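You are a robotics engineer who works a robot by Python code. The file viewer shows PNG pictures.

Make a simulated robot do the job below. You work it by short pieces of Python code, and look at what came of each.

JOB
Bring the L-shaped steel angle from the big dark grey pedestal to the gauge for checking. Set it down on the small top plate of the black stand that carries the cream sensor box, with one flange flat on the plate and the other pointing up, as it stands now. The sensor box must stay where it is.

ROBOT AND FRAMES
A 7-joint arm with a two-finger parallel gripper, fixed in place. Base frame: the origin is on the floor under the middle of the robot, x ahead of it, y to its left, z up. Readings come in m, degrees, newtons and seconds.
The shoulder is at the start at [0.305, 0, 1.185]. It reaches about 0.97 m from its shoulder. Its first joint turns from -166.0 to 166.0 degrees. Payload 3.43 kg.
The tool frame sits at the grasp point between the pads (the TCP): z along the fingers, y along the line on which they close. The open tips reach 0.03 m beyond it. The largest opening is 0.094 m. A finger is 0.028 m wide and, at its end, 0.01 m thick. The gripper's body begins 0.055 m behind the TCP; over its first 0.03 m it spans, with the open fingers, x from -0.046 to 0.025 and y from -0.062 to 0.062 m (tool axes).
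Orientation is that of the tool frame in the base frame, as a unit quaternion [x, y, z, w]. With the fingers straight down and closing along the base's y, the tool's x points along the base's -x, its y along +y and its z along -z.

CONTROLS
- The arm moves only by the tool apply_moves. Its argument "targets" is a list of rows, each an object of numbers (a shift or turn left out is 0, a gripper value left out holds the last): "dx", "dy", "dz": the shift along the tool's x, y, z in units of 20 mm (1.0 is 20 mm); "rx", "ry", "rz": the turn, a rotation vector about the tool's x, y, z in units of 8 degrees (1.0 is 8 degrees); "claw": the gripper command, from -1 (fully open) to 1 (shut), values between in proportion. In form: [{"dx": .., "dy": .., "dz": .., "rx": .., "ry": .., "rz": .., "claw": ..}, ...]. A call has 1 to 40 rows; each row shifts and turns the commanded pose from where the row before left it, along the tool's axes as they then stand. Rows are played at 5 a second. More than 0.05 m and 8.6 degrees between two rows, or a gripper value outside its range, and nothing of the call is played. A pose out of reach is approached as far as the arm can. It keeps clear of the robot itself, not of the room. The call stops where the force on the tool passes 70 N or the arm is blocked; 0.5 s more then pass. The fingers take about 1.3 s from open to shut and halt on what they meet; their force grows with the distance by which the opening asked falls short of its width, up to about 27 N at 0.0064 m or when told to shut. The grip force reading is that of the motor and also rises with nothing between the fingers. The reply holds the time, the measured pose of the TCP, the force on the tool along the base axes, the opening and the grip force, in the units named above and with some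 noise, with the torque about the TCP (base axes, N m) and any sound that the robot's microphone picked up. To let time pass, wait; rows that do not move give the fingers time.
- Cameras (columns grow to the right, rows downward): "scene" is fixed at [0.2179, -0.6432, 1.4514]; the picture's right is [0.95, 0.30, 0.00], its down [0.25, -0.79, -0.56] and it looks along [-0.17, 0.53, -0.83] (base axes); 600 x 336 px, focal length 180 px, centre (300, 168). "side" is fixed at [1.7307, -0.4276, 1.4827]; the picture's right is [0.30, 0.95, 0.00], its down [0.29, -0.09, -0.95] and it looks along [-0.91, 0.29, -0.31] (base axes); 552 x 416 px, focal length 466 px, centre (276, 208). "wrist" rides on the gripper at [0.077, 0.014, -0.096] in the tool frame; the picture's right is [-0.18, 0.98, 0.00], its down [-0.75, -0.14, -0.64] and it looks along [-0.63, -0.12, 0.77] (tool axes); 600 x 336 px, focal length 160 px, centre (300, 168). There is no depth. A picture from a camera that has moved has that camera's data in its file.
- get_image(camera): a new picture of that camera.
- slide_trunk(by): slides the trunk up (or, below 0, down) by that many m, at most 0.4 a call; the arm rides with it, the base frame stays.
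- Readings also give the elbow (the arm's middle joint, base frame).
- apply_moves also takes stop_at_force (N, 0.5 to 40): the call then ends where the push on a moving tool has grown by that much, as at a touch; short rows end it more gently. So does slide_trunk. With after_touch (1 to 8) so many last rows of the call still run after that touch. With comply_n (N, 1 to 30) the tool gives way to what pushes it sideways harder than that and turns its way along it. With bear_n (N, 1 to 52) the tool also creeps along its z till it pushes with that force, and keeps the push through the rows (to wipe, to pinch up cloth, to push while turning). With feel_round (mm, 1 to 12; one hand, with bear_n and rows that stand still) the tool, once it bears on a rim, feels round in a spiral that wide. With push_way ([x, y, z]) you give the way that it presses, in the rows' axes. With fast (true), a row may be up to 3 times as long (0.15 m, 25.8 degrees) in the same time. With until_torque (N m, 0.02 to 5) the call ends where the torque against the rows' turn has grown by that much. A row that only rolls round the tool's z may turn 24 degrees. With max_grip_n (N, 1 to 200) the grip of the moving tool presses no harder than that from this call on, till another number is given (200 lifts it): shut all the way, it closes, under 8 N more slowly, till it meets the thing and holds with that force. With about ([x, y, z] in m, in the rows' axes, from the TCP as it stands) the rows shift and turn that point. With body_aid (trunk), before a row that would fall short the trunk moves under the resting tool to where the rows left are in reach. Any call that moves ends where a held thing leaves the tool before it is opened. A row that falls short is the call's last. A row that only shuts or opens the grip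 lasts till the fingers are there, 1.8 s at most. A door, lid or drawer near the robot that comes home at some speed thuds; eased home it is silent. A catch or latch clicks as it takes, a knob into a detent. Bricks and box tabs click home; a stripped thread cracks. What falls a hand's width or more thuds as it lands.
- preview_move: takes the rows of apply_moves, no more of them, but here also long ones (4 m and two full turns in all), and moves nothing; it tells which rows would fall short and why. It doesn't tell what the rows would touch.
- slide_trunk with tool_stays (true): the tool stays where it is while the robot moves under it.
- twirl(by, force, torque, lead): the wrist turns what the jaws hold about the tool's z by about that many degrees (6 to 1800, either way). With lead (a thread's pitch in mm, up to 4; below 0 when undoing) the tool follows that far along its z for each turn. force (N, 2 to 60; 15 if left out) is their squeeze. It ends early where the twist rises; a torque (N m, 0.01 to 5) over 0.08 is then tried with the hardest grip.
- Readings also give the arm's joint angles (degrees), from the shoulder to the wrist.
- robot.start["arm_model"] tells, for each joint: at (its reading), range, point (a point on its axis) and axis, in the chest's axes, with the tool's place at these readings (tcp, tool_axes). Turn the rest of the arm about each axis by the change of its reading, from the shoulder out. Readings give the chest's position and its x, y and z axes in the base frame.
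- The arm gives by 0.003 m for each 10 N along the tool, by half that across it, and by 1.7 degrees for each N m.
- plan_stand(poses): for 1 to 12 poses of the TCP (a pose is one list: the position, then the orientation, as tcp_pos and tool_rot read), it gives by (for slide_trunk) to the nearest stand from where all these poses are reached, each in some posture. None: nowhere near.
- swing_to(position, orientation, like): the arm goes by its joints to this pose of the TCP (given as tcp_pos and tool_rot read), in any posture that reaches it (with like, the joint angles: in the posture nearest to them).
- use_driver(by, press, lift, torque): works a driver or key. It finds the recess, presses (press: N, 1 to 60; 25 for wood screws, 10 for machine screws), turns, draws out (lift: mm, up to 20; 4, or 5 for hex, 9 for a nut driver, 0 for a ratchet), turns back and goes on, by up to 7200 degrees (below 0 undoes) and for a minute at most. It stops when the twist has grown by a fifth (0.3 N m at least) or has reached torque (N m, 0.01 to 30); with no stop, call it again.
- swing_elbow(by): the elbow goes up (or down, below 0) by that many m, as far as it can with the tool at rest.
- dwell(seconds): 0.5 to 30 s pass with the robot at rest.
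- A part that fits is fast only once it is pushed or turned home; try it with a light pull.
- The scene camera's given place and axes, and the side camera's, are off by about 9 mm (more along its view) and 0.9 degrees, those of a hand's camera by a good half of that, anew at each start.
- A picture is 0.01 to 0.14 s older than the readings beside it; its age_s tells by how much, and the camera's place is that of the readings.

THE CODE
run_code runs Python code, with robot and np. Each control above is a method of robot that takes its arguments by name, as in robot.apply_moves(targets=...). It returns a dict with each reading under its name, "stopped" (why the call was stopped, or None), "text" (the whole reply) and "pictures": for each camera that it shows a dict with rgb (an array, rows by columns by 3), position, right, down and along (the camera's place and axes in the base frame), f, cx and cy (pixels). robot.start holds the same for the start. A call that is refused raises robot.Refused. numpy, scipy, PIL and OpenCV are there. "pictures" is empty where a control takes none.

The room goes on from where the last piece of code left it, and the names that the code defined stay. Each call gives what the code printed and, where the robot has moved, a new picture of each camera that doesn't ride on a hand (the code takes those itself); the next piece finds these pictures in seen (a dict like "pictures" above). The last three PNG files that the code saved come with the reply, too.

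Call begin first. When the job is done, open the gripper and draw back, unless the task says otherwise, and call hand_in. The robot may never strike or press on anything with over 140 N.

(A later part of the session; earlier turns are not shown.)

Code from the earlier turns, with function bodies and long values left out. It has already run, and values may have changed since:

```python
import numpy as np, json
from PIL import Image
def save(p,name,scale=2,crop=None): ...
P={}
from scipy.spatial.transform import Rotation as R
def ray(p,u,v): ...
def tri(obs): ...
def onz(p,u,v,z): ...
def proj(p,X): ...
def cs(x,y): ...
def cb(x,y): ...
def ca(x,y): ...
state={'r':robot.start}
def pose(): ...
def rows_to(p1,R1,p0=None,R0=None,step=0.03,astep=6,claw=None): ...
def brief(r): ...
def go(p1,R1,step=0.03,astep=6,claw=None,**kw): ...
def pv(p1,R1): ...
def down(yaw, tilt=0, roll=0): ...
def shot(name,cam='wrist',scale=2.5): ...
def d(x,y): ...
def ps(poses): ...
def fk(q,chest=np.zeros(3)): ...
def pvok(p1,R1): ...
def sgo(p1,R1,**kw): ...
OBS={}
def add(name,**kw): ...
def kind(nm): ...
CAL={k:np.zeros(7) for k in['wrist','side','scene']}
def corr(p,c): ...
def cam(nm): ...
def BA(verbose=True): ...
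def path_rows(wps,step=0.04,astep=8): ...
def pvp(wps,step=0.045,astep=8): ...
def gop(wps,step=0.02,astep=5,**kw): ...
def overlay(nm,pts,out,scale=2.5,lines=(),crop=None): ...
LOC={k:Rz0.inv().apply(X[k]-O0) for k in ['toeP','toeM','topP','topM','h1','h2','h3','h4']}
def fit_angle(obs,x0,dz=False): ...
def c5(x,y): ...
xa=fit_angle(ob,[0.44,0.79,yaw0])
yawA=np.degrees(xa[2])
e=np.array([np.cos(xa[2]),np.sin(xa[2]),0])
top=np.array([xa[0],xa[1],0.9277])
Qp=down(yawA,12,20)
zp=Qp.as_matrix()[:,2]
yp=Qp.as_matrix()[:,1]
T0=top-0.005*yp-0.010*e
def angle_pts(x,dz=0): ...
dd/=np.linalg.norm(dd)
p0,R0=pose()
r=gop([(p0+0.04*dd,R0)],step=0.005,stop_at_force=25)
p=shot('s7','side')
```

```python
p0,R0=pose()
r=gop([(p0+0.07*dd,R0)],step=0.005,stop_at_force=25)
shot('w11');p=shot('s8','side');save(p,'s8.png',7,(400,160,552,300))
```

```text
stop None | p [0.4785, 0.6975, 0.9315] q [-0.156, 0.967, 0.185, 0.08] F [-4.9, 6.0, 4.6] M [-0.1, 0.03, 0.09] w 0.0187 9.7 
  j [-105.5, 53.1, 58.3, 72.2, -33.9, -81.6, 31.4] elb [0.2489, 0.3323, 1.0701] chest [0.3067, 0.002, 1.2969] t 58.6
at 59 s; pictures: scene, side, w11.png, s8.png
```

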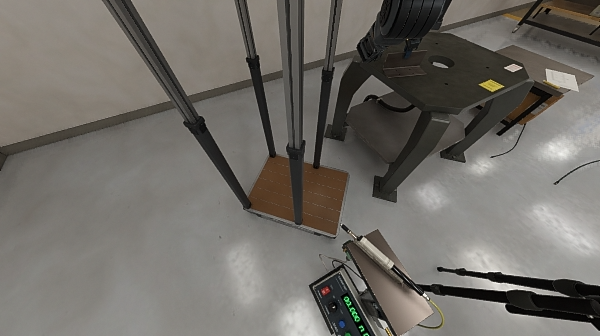

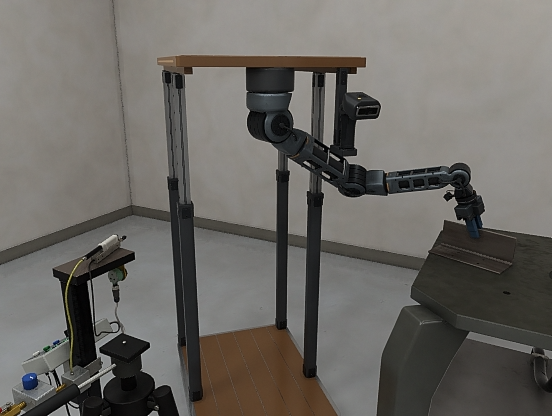

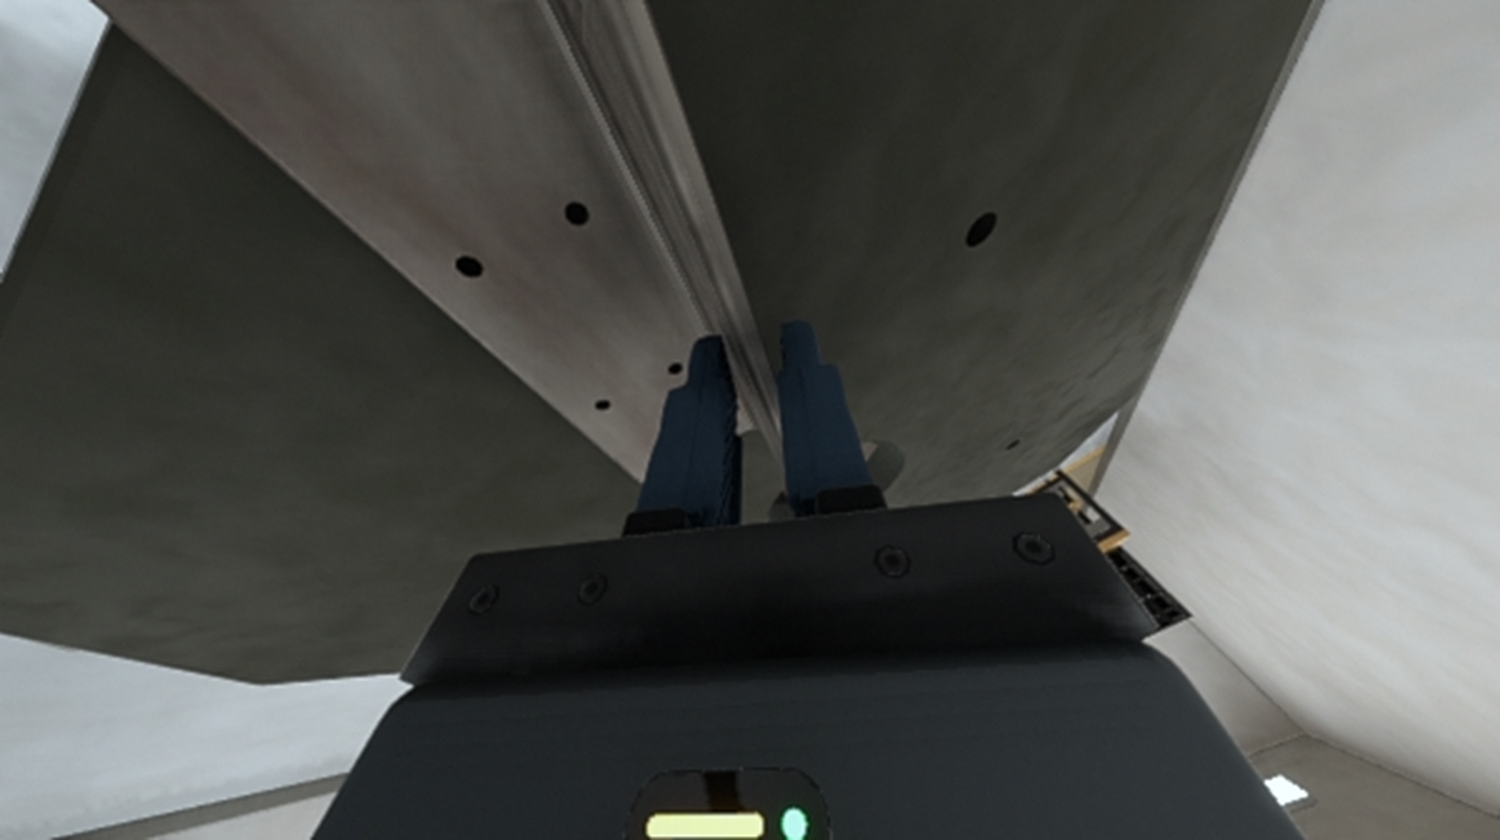

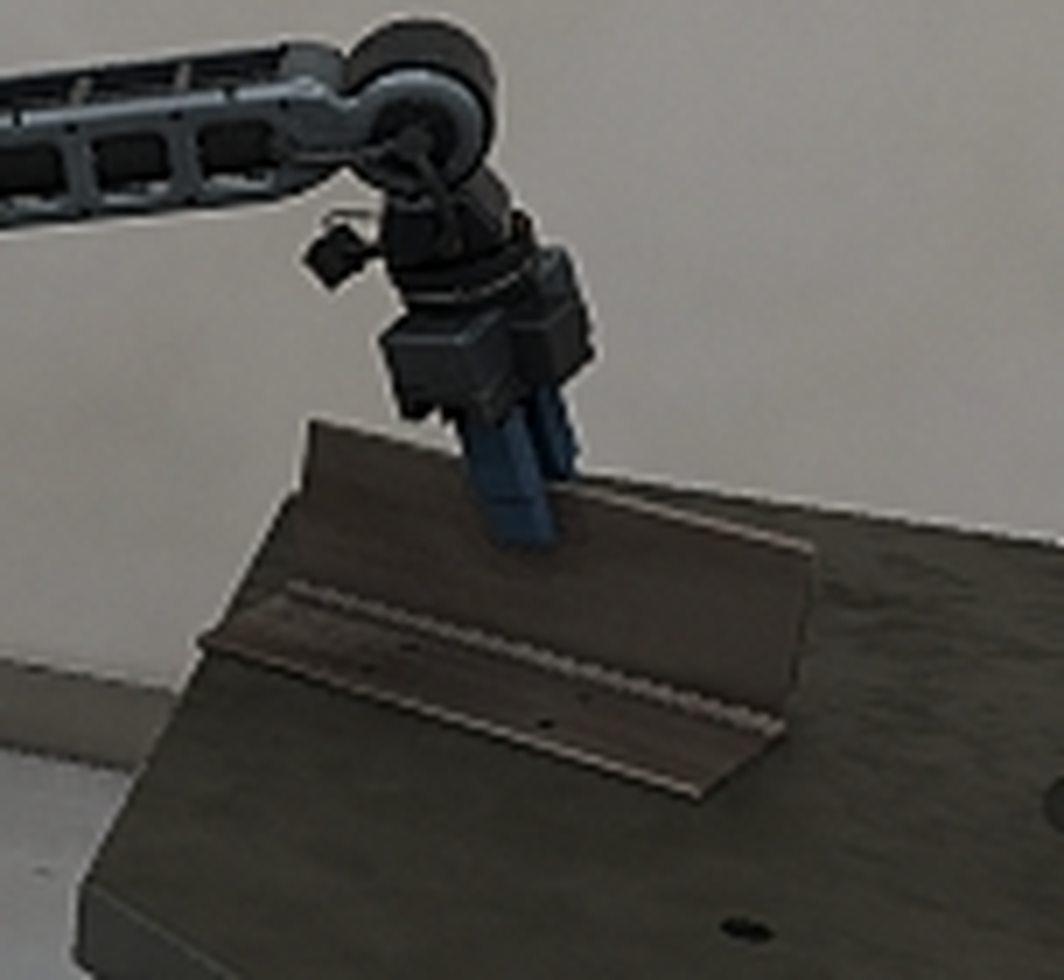

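```python
p0,R0=pose();d2=np.array([0.63,-0.777,0])
r=gop([(p0+0.10*d2,R0)],step=0.005,stop_at_force=25)
if r and not r['stopped']:
    r=robot.apply_moves(targets=[dict(claw=0.55)]*3+[dict(claw=-0.2)]*3+[dict(claw=-1.0)]*4);state['r']=r;brief(r)
    p0,R0=pose()
    r=gop([(p0-0.085*zp,R0)],step=0.01,stop_at_force=8)
shot('w12');p=shot('s9','side');save(p,'s9.png',7,(400,180,552,320))
```

```text
stop None | p [0.5413, 0.6201, 0.9321] q [-0.155, 0.967, 0.187, 0.079] F [-3.9, 8.5, 7.6] M [-0.02, -0.02, -0.07] w 0.0186 10.0 
  j [-104.8, 47.6, 61.8, 87.0, -28.6, -89.6, 21.0] elb [0.257, 0.3082, 1.0384] chest [0.3053, 0.0013, 1.2947] t 63.2
stop None | p [0.541, 0.6204, 0.9322] q [-0.155, 0.968, 0.183, 0.078] F [0.2, 0.5, 0.2] M [0.0, 0.0, 0.0] w 0.0935 0.2 
  j [-104.7, 47.7, 61.5, 86.7, -29.0, -89.9, 21.1] elb [0.2588, 0.307, 1.0386] chest [0.3056, 0.0011, 1.2946] t 67.2
stop None | p [0.536, 0.5844, 1.0055] q [-0.151, 0.967, 0.187, 0.082] F [0.5, 0.0, 0.6] M [0.0, -0.01, 0.02] w 0.0935 0.1 
  j [-106.7, 49.5, 60.0, 99.0, -31.6, -100.9, 17.9] elb [0.2472, 0.3145, 1.0466] chest [0.3065, 0.0009, 1.2934] t 71.1
at 71 s; pictures: scene, side, w12.png, s9.png
```

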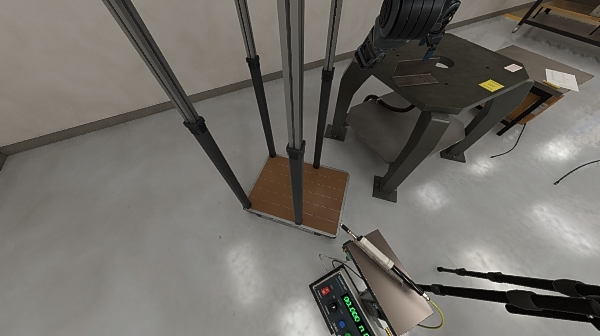

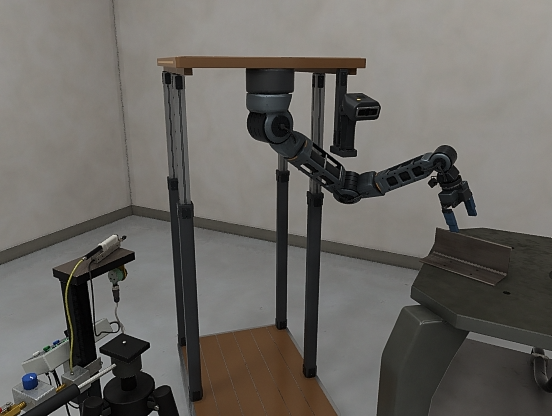

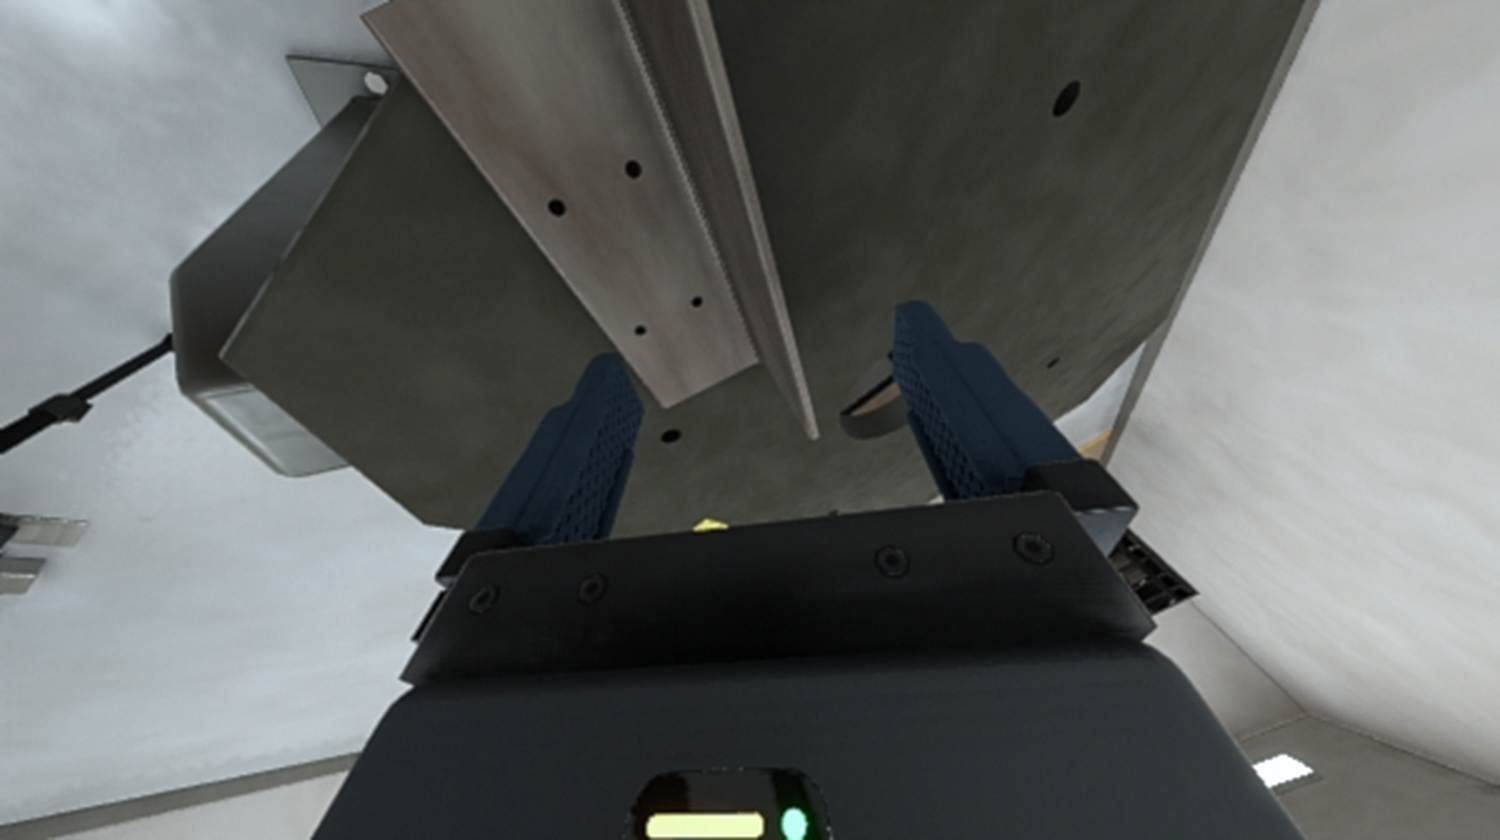

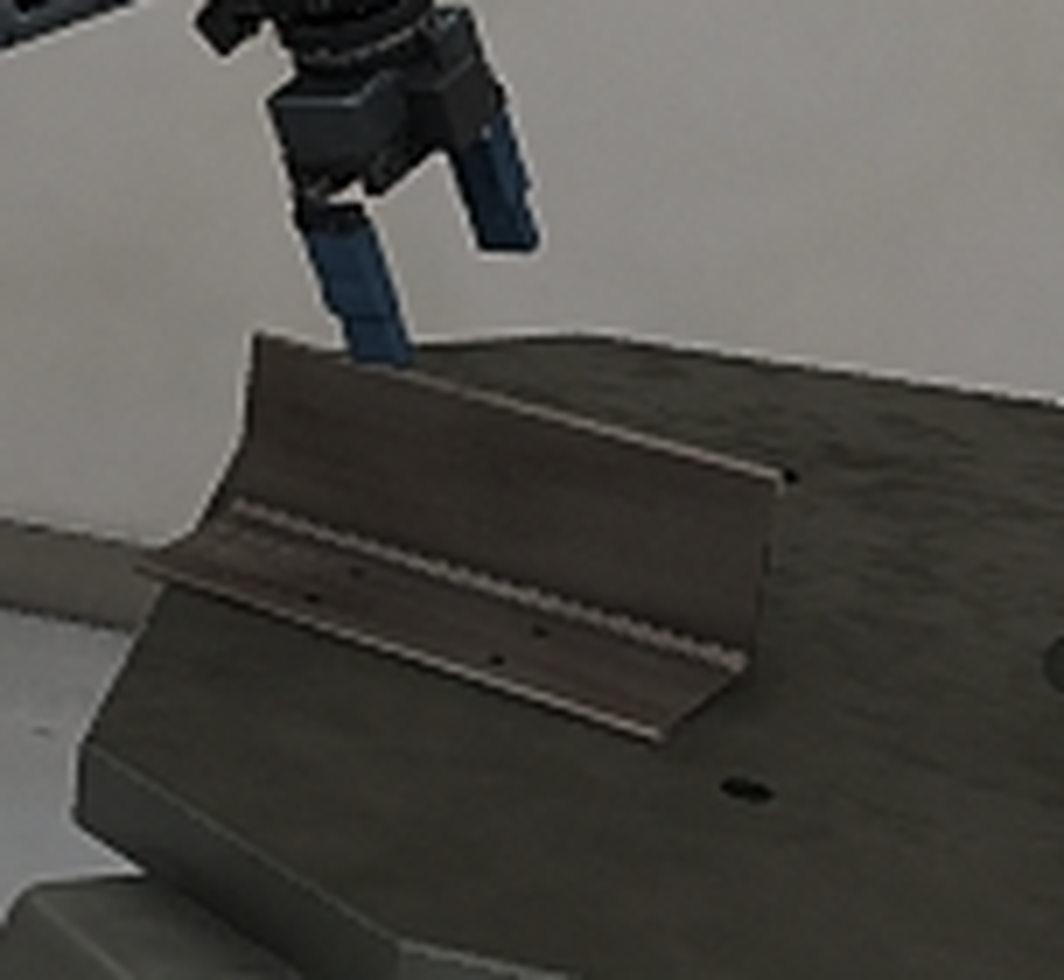

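```python
def c9(x,y): return 400+x/7,180+y/7
ob={'w12':dict(toeM=d(361,15),toeP=d(665,408),topP=d(814,438),h1=d(640,330),h2=d(697,301),h3=d(557,207),h4=d(633,169)),
    's9':dict(toeM=c9(133,567),toeP=c9(660,738),topM=c9(258,334),topP=c9(783,478),h1=c9(497,660),h2=c9(540,631),h3=c9(312,598))}
xa=fit_angle(ob,[0.55,0.63,0.4]);fit_angle(ob,[0.55,0.63,0.4],True)
print('tripod head',tri([(cam('side'),*d(310,855)),(cam('wrist'),*d(306,553))]))
def arc(h,rad,z): return np.array([0.305+rad*np.cos(np.radians(h)),rad*np.sin(np.radians(h)),z])
wps=[(arc(60,0.62,1.04),down(25))]+[(arc(h,0.58,z),down(y)) for h,z,y in [(40,1.05,15),(20,1.07,5),(0,1.09,-5),(-20,1.11,-15),(-40,1.12,-25),(-60,1.12,-29)]]
pvp(wps,step=0.045)
```

```text
fit [0.5468 0.6273] 25.79 dz 0.0 res [0.5 1.  0.3 0.3 0.5 0.2 0.1 0.4 0.9 0.8 0.6 0.7 0.5 0.7]
fit [0.5467 0.6273] 25.77 dz 0.0007 res [0.3 0.9 0.6 0.4 0.6 0.3 0.2 0.4 0.7 0.8 0.7 0.5 0.4 0.6]
tripod head (array([ 0.9582, -0.4623,  1.004 ]), [0.0004, 0.0004])
[4, 9, 14, 19, 24, 29, 34] every row is in reach
at 71 s; pictures: scene, side
```

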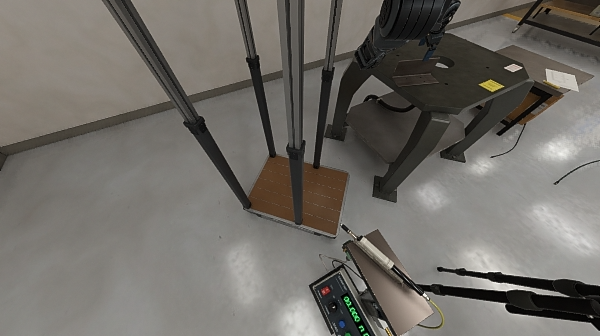

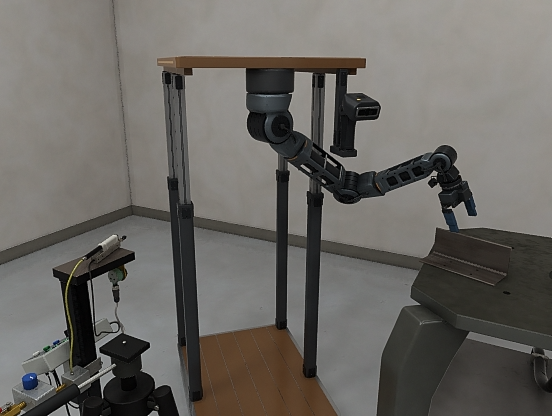

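```python
wps=[(arc(62,0.62,1.04),down(25))]+[(arc(h,rad,z),down(y)) for h,rad,z,y in [(40,0.58,1.05,15),(20,0.55,1.07,5),(0,0.53,1.09,-5),(-20,0.52,1.11,-15)]]
r=gop(wps,step=0.03)
shot('w13')
```

```text
stop None | p [0.7942, -0.1758, 1.1127] q [0.13, 0.992, 0.001, -0.001] F [0.5, -0.5, 0.8] M [0.0, 0.01, -0.01] w 0.0935 0.0 
  j [68.7, 85.3, -82.7, 106.7, 87.5, -98.3, 52.4] elb [0.4844, -0.3626, 1.2687] chest [0.307, -0.001, 1.2967] t 82.1
at 82 s; pictures: scene, side, w13.png
```

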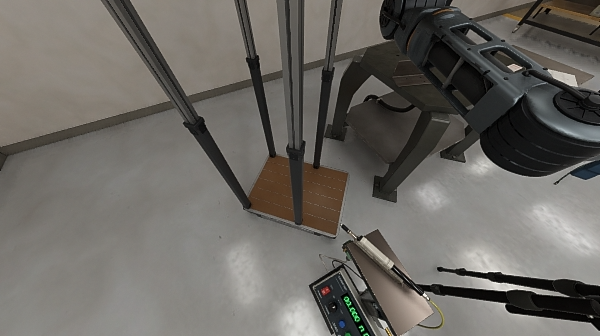

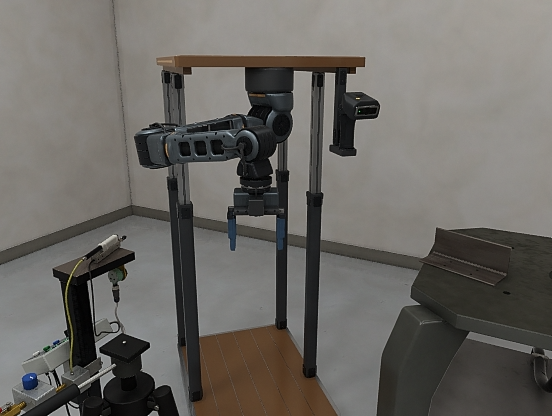

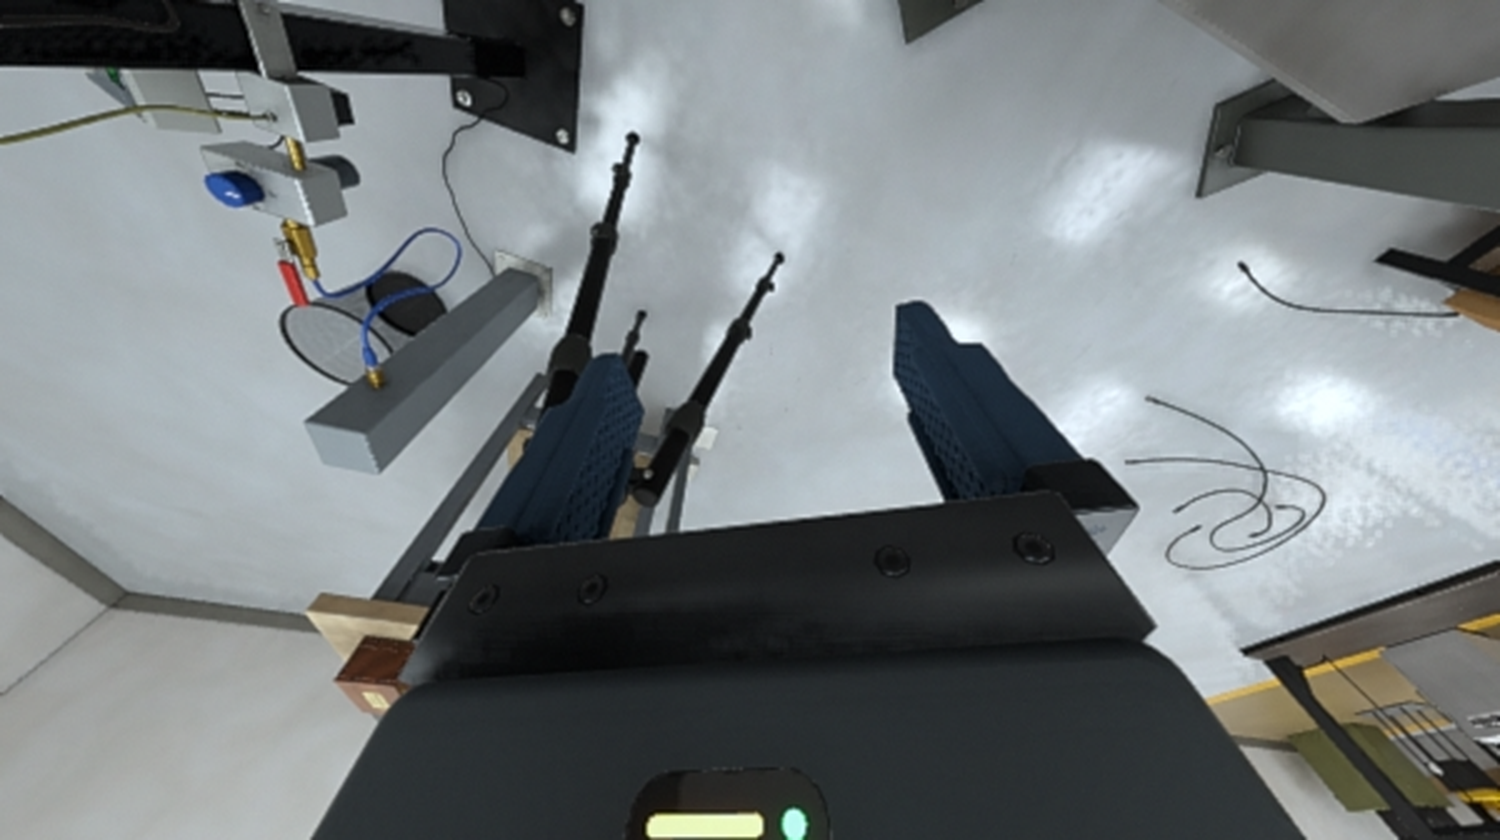

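```python
Qd=down(-29)
pvp([(arc(-40,0.54,1.13),down(-25)),(arc(-60,0.58,1.13),Qd),([0.456,-0.585,1.13],Qd),([0.456,-0.585,1.02],Qd)],step=0.025)
r=gop([(arc(-40,0.53,1.13),down(-45)),([0.56,-0.48,1.14],down(-80))],step=0.03)
shot('v1')
```

```text
[8, 16, 23, 28] every row is in reach
stop None | p [0.5603, -0.4801, 1.1395] q [0.643, 0.765, 0.001, 0.002] F [0.0, 0.6, -0.3] M [0.0, -0.01, 0.01] w 0.0935 0.1 
  j [108.7, 88.8, -81.7, 101.2, 90.3, -98.0, 72.5] elb [0.2117, -0.3948, 1.2922] chest [0.3065, -0.0013, 1.2971] t 85.3
at 85 s; pictures: scene, side, v1.png
```

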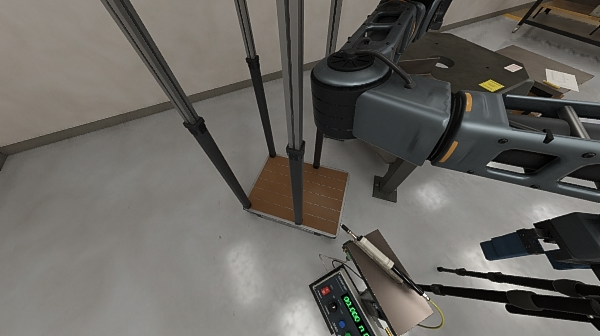

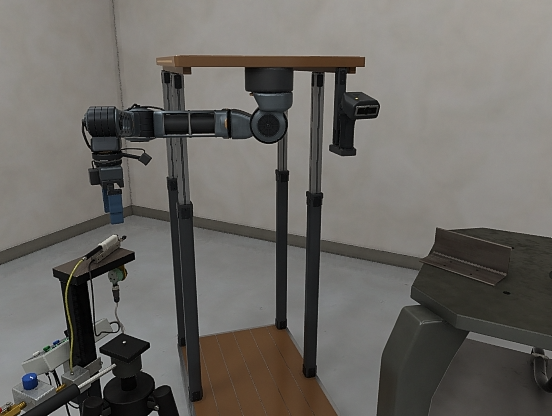

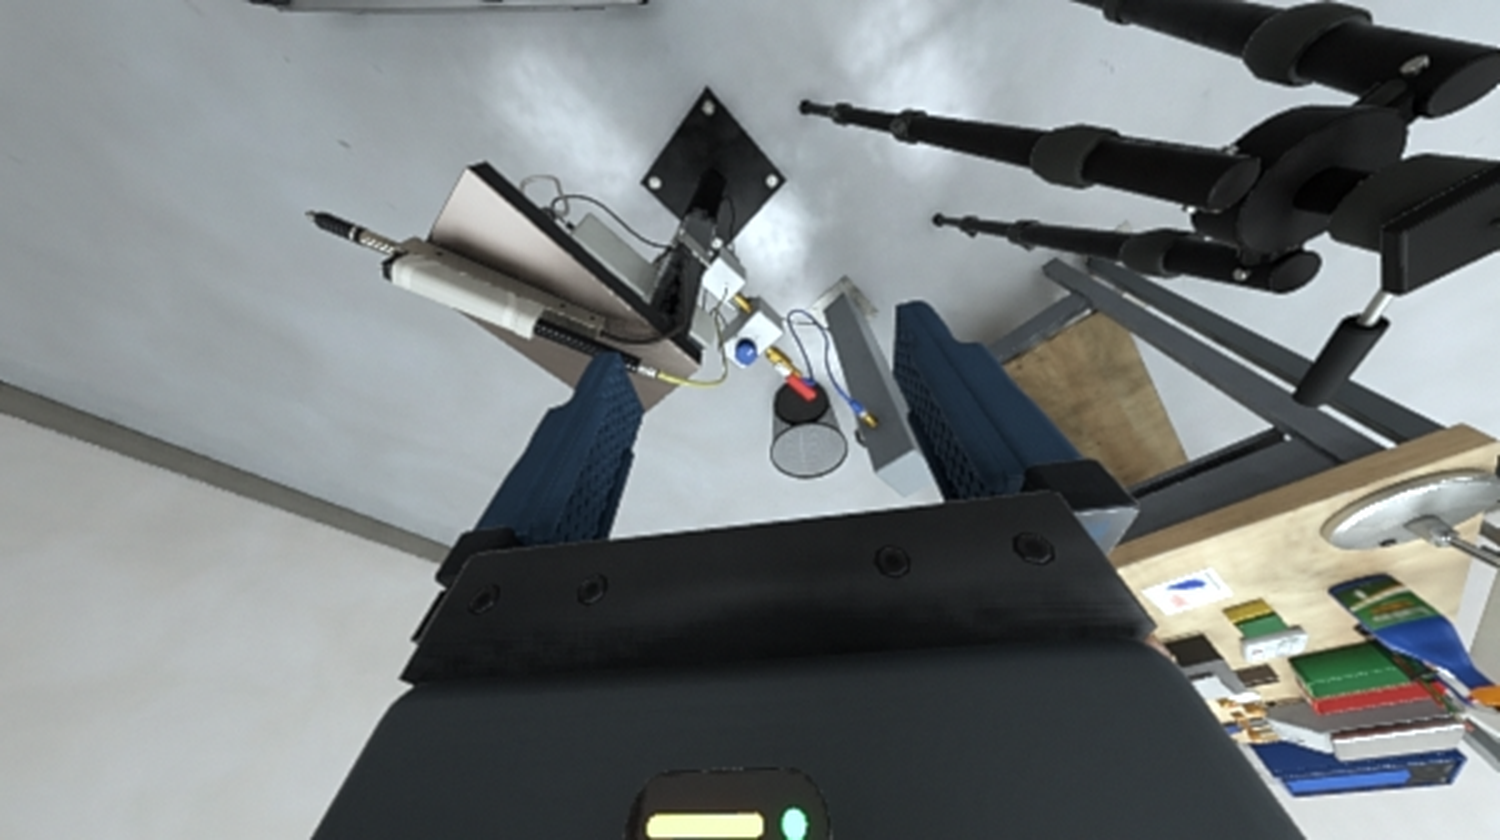

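```python
r=gop([([0.50,-0.60,1.10],down(-75,10))],step=0.02)
if r: shot('v2')
r=gop([([0.47,-0.60,1.10],down(-29,0))],step=0.02)
if r: shot('v3')
```

```text
stop None | p [0.4998, -0.6001, 1.1012] q [0.607, 0.79, -0.053, 0.067] F [0.0, 0.3, 0.1] M [0.02, 0.01, -0.02] w 0.0935 0.0 
  j [113.5, 87.0, -85.4, 89.7, 79.3, -88.3, 50.9] elb [0.1789, -0.3847, 1.2788] chest [0.3065, -0.0015, 1.297] t 87.3
stop None | p [0.4708, -0.6004, 1.101] q [0.248, 0.969, -0.005, -0.002] F [0.0, -0.8, 0.2] M [0.01, 0.01, -0.04] w 0.0935 0.0 
  j [113.3, 87.2, -85.6, 83.3, 86.3, -94.0, -1.6] elb [0.1828, -0.3831, 1.2842] chest [0.3067, -0.0018, 1.2993] t 89.8
at 90 s; pictures: scene, side, v2.png, v3.png
```

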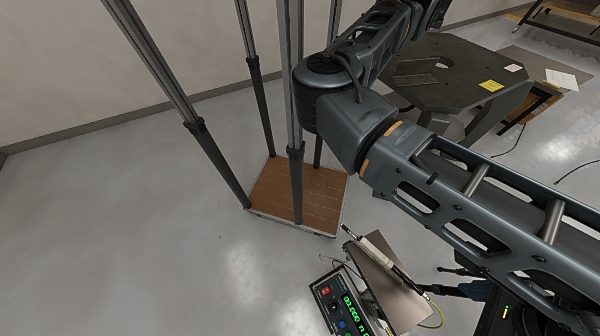

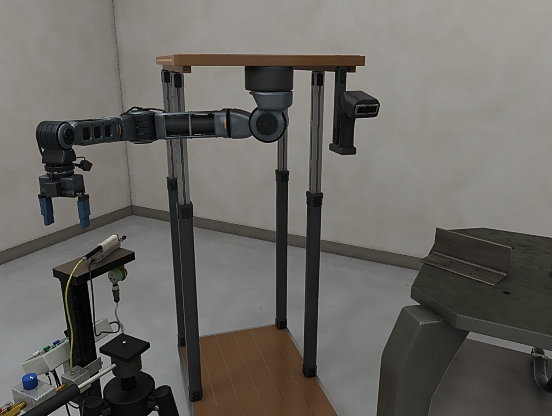

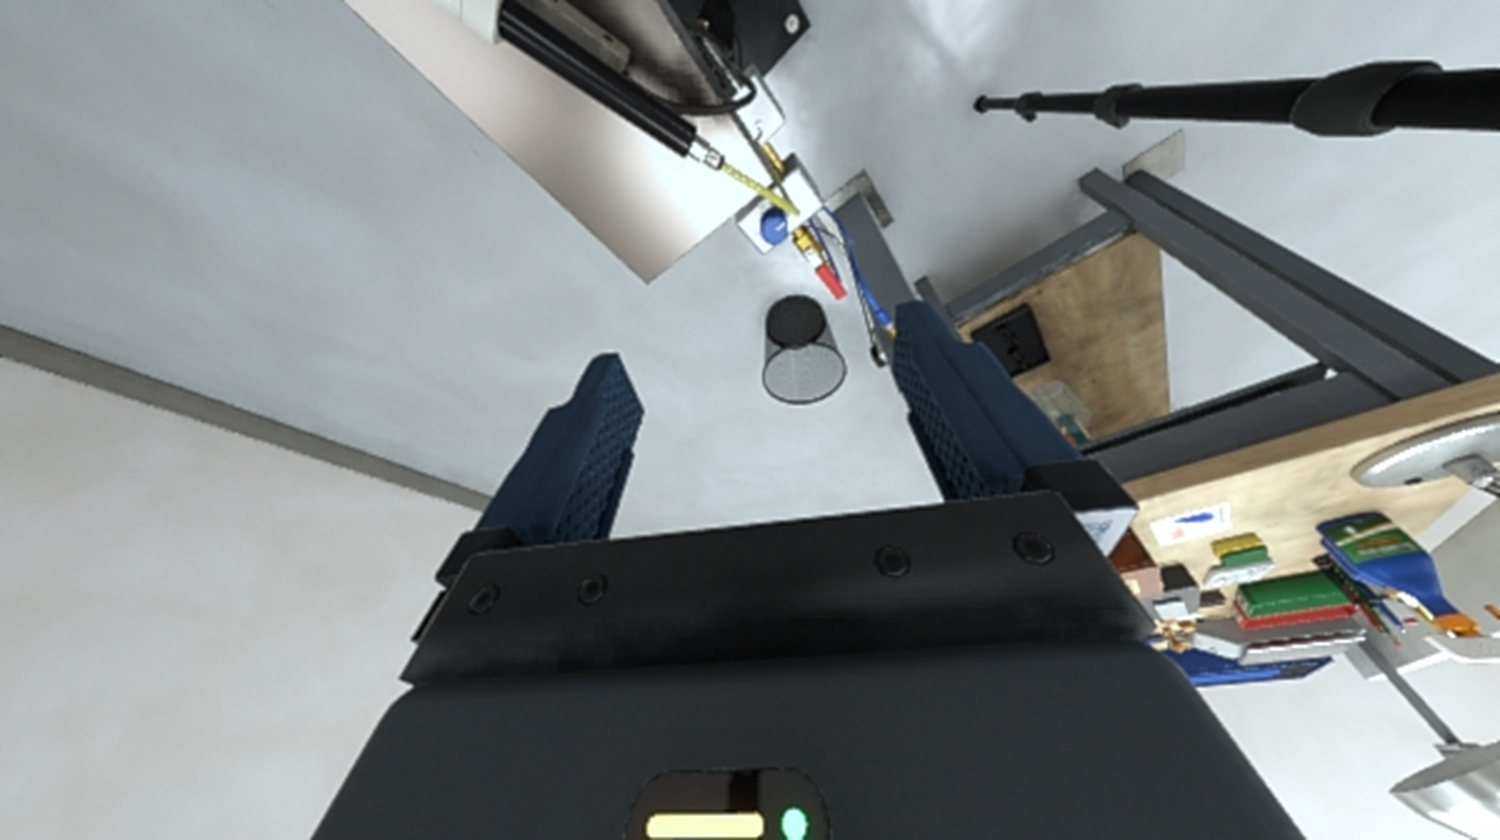

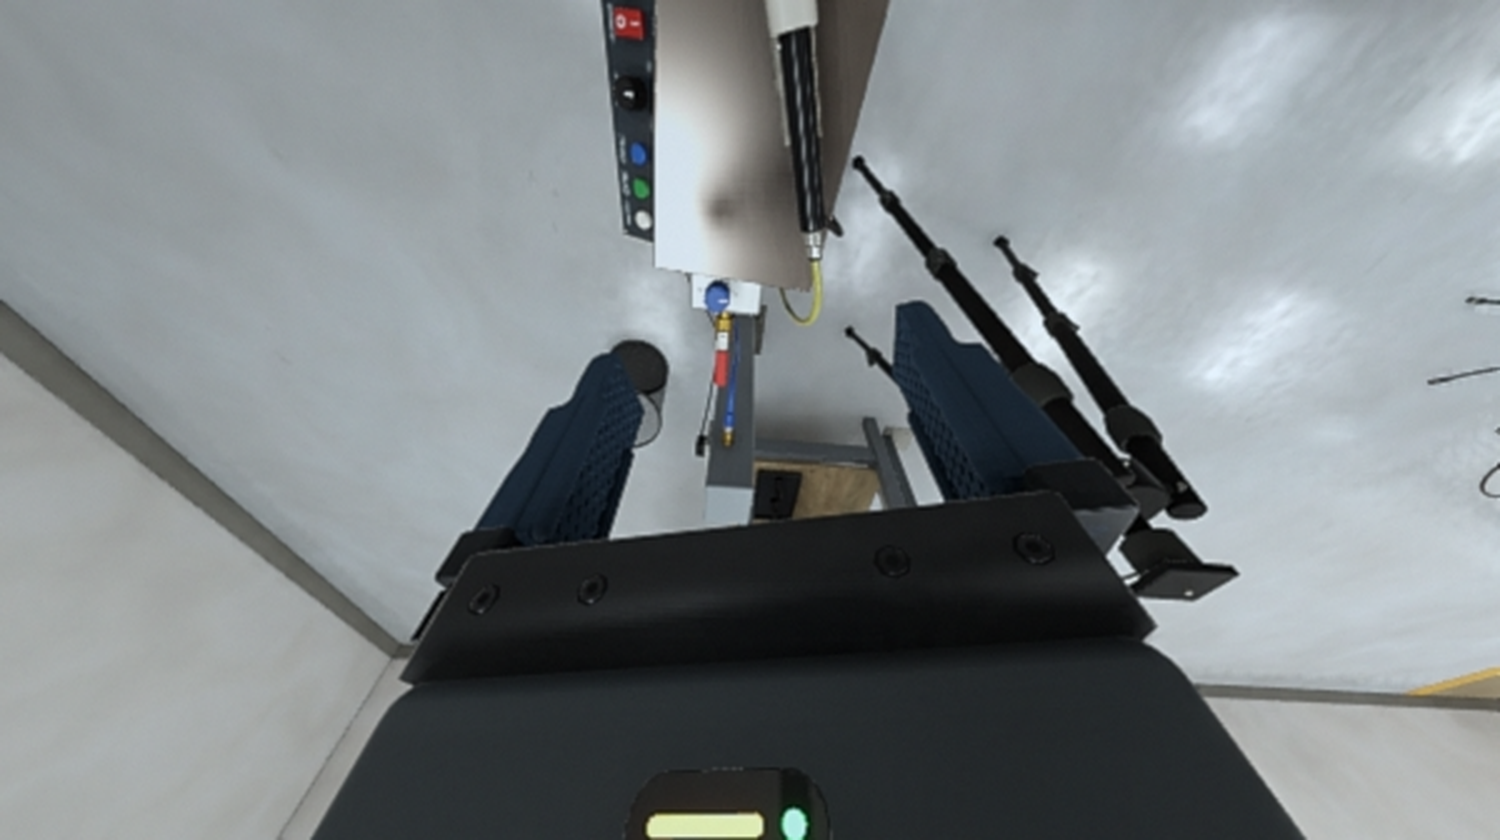

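```python
r=gop([([0.445,-0.585,1.08],down(-32,-24))],step=0.015,astep=4)
if r: shot('v4')
r=gop([([0.46,-0.62,1.07],down(-80,-22,-10))],step=0.015,astep=4)
if r: shot('v5')
```

```text
stop None | p [0.4455, -0.5846, 1.0788] q [0.271, 0.94, 0.061, -0.197] F [0.4, 0.1, 0.4] M [-0.01, -0.03, 0.0] w 0.0935 0.1 
  j [104.8, 88.2, -95.6, 70.9, 89.8, -107.8, -1.6] elb [0.2415, -0.396, 1.3041] chest [0.3077, -0.0005, 1.3209] t 91.5
stop None | p [0.4581, -0.6211, 1.0701] q [0.617, 0.759, 0.054, -0.2] F [0.0, -0.1, -0.9] M [0.01, 0.01, 0.0] w 0.0935 0.0 
  j [98.0, 85.3, -91.8, 51.6, 90.8, -109.4, 32.5] elb [0.2879, -0.402, 1.2872] chest [0.3077, -0.0005, 1.3209] t 94.2
at 94 s; pictures: scene, side, v4.png, v5.png
```

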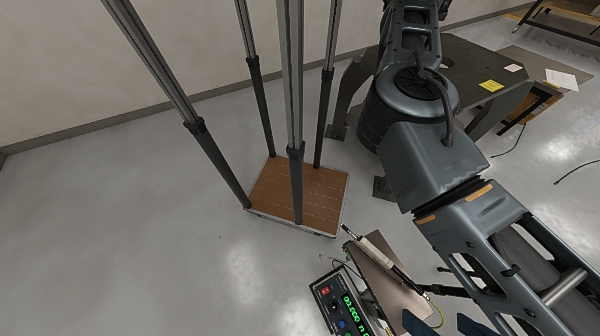

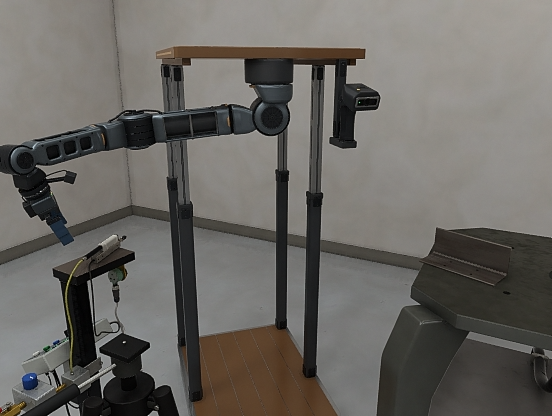

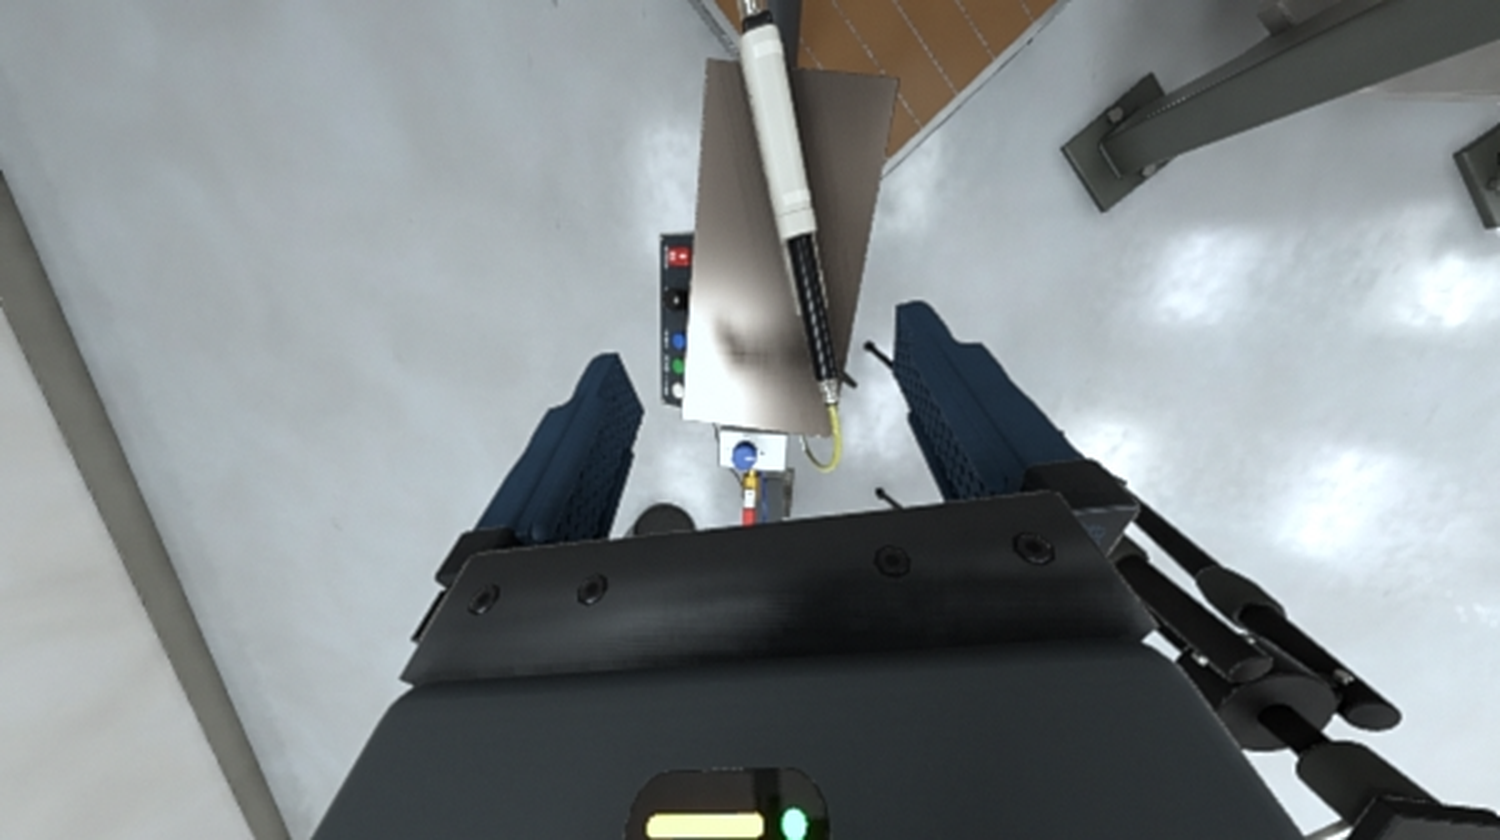

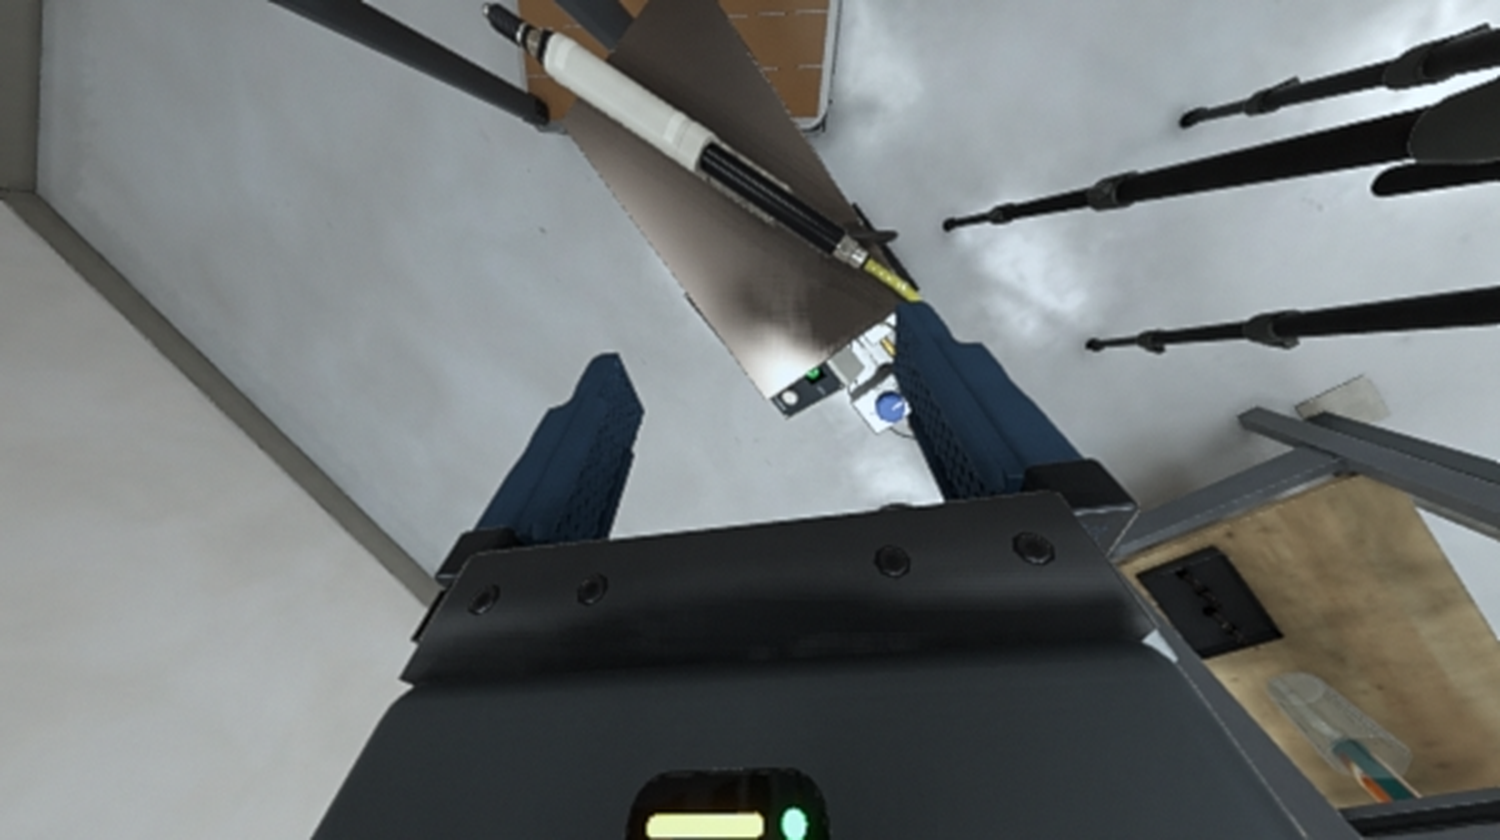

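```python
add('A',side=cb(733,225),scene=cs(543,133),v1=d(470,166),v4=d(899,77))
add('B',side=cb(325,400),scene=cs(937,717),v1=d(703,367),v3=d(810,290),v4=d(830,436))
add('C',side=cb(160,343),v2=d(649,284),v3=d(655,267),v4=d(683,419),v5=d(767,398))
add('D',v4=d(707,59),v5=d(563,122),scene=cs(325,245))
add('conn',side=cb(368,280),scene=cs(905,628),v1=d(657,374),v2=d(722,164),v3=d(814,260),v4=d(831,403),v5=d(864,262))
add('stip',side=cb(672,115),scene=cs(287,100),v1=d(308,214),v5=d(485,7))
add('cyl0',side=cb(497,188),scene=cs(650,398),v1=d(535,328),v2=d(499,20),v3=d(794,32),v4=d(800,236),v5=d(706,157))
add('foot1',scene=d(1099,673),v1=d(805,106),v2=d(980,103),v3=d(858,162),v4=d(869,346),v5=d(949,224),w13=d(632,138),wrist=d(523,188))
add('trip',side=d(310,855),wrist=d(306,553),v3=d(1189,593))
X2=BA()
for a,b in ['AB','BC','CD','DA']: print(a,b,np.linalg.norm(X2[a]-X2[b]).round(4))
```

```text
wrist [-1.4 -2.   2.2] [-0.37 -0.25 -0.12] 0.0001
side [ 1.6 -0.8 -0.4] [ 0.26 -0.25 -0.31] 0.0002
scene [203.3 -58.3 -17.5] [ -3.74 -17.91  12.88] 0.0
toeP [0.5088 0.7131 0.8295] {'side': 0.1, 'w1': 0.4, 'w2': 0.4, 'w3': 0.4, 'w4': 0.6, 'w5': 1.3}
toeM [0.2626 0.647  0.8298] {'side': 0.3, 'w1': 0.4, 'w2': 0.4, 'w3': 0.1}
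topP [0.4844 0.8049 0.9281] {'side': 0.5, 'w1': 0.1, 'w2': 0.5, 'w4': 0.3, 'w5': 0.2}
topM [0.2396 0.7393 0.9277] {'side': 0.1, 'w3': 0.3, 'w4': 0.2}
h1 [0.424  0.7109 0.8324] {'side': 0.3, 'w1': 0.1, 'w2': 0.7, 'w3': 0.4, 'w4': 0.2}
h2 [0.4132 0.754  0.8329] {'side': 0.1, 'w1': 0.1, 'w2': 0.4, 'w4': 0.3, 'w5': 0.1}
h3 [0.3368 0.6876 0.8327] {'w2': 0.7, 'w3': 0.4, 'w4': 0.3, 'w5': 0.2}
h4 [0.3254 0.7314 0.8329] {'side': 0.1, 'w2': 0.3, 'w3': 0.2, 'w4': 0.0, 'w5': 0.1}
hole [0.7477 0.6031 0.8267] {'side': 0.5, 'wrist': 0.0, 'w1': 0.6, 'w2': 0.6, 'w3': 0.8}
hole2 [1.033  0.8868 0.8258] {'wrist': 0.2, 'w1': 0.3, 'w2': 1.0, 'w4': 0.5}
corner [0.6183 0.366  0.8203] {'side': 0.5, 'wrist': 0.4}
corner2 [0.8072 0.3833 0.823 ] {'side': 0.6, 'wrist': 0.8, 'w3': 0.4}
bolt [ 0.1364  0.7927 -0.0433] {'w1': 0.3, 'w2': 0.3, 'w3': 0.1}
y1 [1.0821 0.6796 0.8216] {'wrist': 0.5, 'w1': 0.4, 'w2': 0.4, 'w3': 1.2}
y2 [1.0155 0.7359 0.8256] {'wrist': 0.1, 'w1': 0.4, 'w2': 0.1, 'w3': 0.4}
y3 [0.9324 0.6528 0.8239] {'wrist': 0.4, 'w1': 0.9, 'w2': 0.4, 'w3': 0.2}
y4 [0.9854 0.59   0.831 ] {'wrist': 0.1, 'w1': 0.3, 'w3': 0.3}
A [ 0.3821 -0.4407  0.9393] {'side': 0.3, 'scene': 2.8, 'v1': 1.1, 'v4': 0.8}
B [ 0.5129 -0.5916  0.9388] {'side': 0.3, 'scene': 7.0, 'v1': 1.5, 'v3': 0.8, 'v4': 0.6}
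C [ 0.4394 -0.6581  0.9396] {'side': 0.2, 'v2': 0.4, 'v3': 1.2, 'v4': 0.4, 'v5': 0.6}
D [ 0.3015 -0.5056  0.9303] {'v4': 0.5, 'v5': 0.3, 'scene': 0.8}
conn [ 0.4863 -0.574   0.9747] {'side': 0.3, 'scene': 0.5, 'v1': 0.5, 'v2': 1.0, 'v3': 1.8, 'v4': 0.6, 'v5': 0.6}
stip [ 0.2789 -0.4629  0.9546] {'side': 0.6, 'scene': 2.2, 'v1': 0.4, 'v5': 0.2}
cyl0 [ 0.408  -0.5326  0.9777] {'side': 0.6, 'scene': 4.8, 'v1': 0.6, 'v2': 1.3, 'v3': 1.5, 'v4': 1.3, 'v5': 0.9}
foot1 [ 0.6945 -0.4558  0.0116] {'scene': 1.7, 'v1': 1.0, 'v2': 93.0, 'v3': 0.5, 'v4': 0.6, 'v5': 0.6, 'w13': 0.5, 'wrist': 0.4}
trip [ 0.9623 -0.468   1.0039] {'side': 0.3, 'wrist': 0.2, 'v3': 0.4}
A B 0.1997
B C 0.0992
C D 0.2058
D A 0.1039
at 94 s; pictures: none, as the robot has not moved
```

```python
del OBS['foot1']['scene'],OBS['foot1']['v2']
add('hole',c5=(340+106.3,20+64.0))
CAL['scene']=np.zeros(7)
X2=BA(False)
for k in ['A','B','C','D','conn','stip','cyl0','hole','h1','h4','topP']: print(k,X2[k].round(4))
for a,b in ['AB','BC','CD','DA']: print(a,b,np.linalg.norm(X2[a]-X2[b]).round(4))
import cv2
zP=np.mean([X2[k][2] for k in 'ABC'])
es=X2['conn']-X2['stip'];es[2]=0;es/=np.linalg.norm(es);ns=np.array([-es[1],es[0],0]);print('sensor heading',np.degrees(np.arctan2(es[1],es[0])),zP)
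Os=X2['cyl0'].copy();Os[2]=0
def sl(p): p=np.array(p)-Os;return np.array([p@es,p@ns,p[2]]).round(4)
for k in ['A','B','C','D','conn','stip','cyl0']: print(k,sl(X2[k]))
def ortho(nm,z,ar=(-0.16,0.22),br=(-0.14,0.08),res=0.00025):
    c=cam(nm);a=np.arange(*ar,res);b=np.arange(br[1],br[0],-res);A_,B_=np.meshgrid(a,b)
    Pn=Os+A_[...,None]*es+B_[...,None]*ns+np.array([0,0,z])-c['position']
    al=Pn@c['along'];u=c['cx']+c['f']*(Pn@c['right'])/al-0.5;v=c['cy']+c['f']*(Pn@c['down'])/al-0.5
    im=cv2.remap(np.asarray(P[nm]['rgb']).astype(np.uint8),u.astype(np.float32),v.astype(np.float32),cv2.INTER_CUBIC)
    for t in np.arange(-0.2,0.3,0.02):
        x=int((t-ar[0])/res);y=int((br[1]-t)/res)
        for t2 in np.arange(-0.2,0.3,0.02): cv2.drawMarker(im,(x,int((br[1]-t2)/res)),(255,0,0),cv2.MARKER_CROSS,7)
        cv2.putText(im,'%d'%round(t*1000),(x-12,15),0,0.45,(255,255,0));cv2.putText(im,'%d'%round(t*1000),(0,y+4),0,0.45,(255,255,0))
    return im
for nm,o in [('v4','a.png'),('v5','b.png'),('scene','c.png')]: Image.fromarray(ortho(nm,zP)).save(o)
```

```text
wrist [-1.4 -1.6  2.2] [-0.35 -0.25 -0.09] 0.0001
side [ 1.4 -0.7 -0.8] [ 0.27 -0.25 -0.32] 0.0003
scene [ 0.8 -8.5 -0.2] [-0.16 -0.11  0.37] 0.0001
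A [ 0.3824 -0.4405  0.9392]
B [ 0.514  -0.5916  0.939 ]
C [ 0.4394 -0.6583  0.9396]
D [ 0.3046 -0.5069  0.9353]
conn [ 0.4862 -0.5743  0.9747]
stip [ 0.2784 -0.4632  0.9544]
cyl0 [ 0.4079 -0.5328  0.9776]
hole [0.7479 0.6032 0.8268]
h1 [0.4241 0.711  0.8326]
h4 [0.3256 0.7313 0.8333]
topP [0.4844 0.8047 0.9284]
A B 0.2004
B C 0.1001
C D 0.2028
D A 0.1023
sensor heading -28.123703947284927 0.9392663973803242
A [-0.066   0.0694  0.9392]
B [ 0.1214 -0.0018  0.939 ]
C [ 0.087  -0.0958  0.9396]
D [-0.1033 -0.0258  0.9353]
conn [8.870e-02 4.000e-04 9.747e-01]
stip [-1.470e-01  4.000e-04  9.544e-01]
cyl0 [0.     0.     0.9776]
at 94 s; pictures: a.png, b.png, c.png
```

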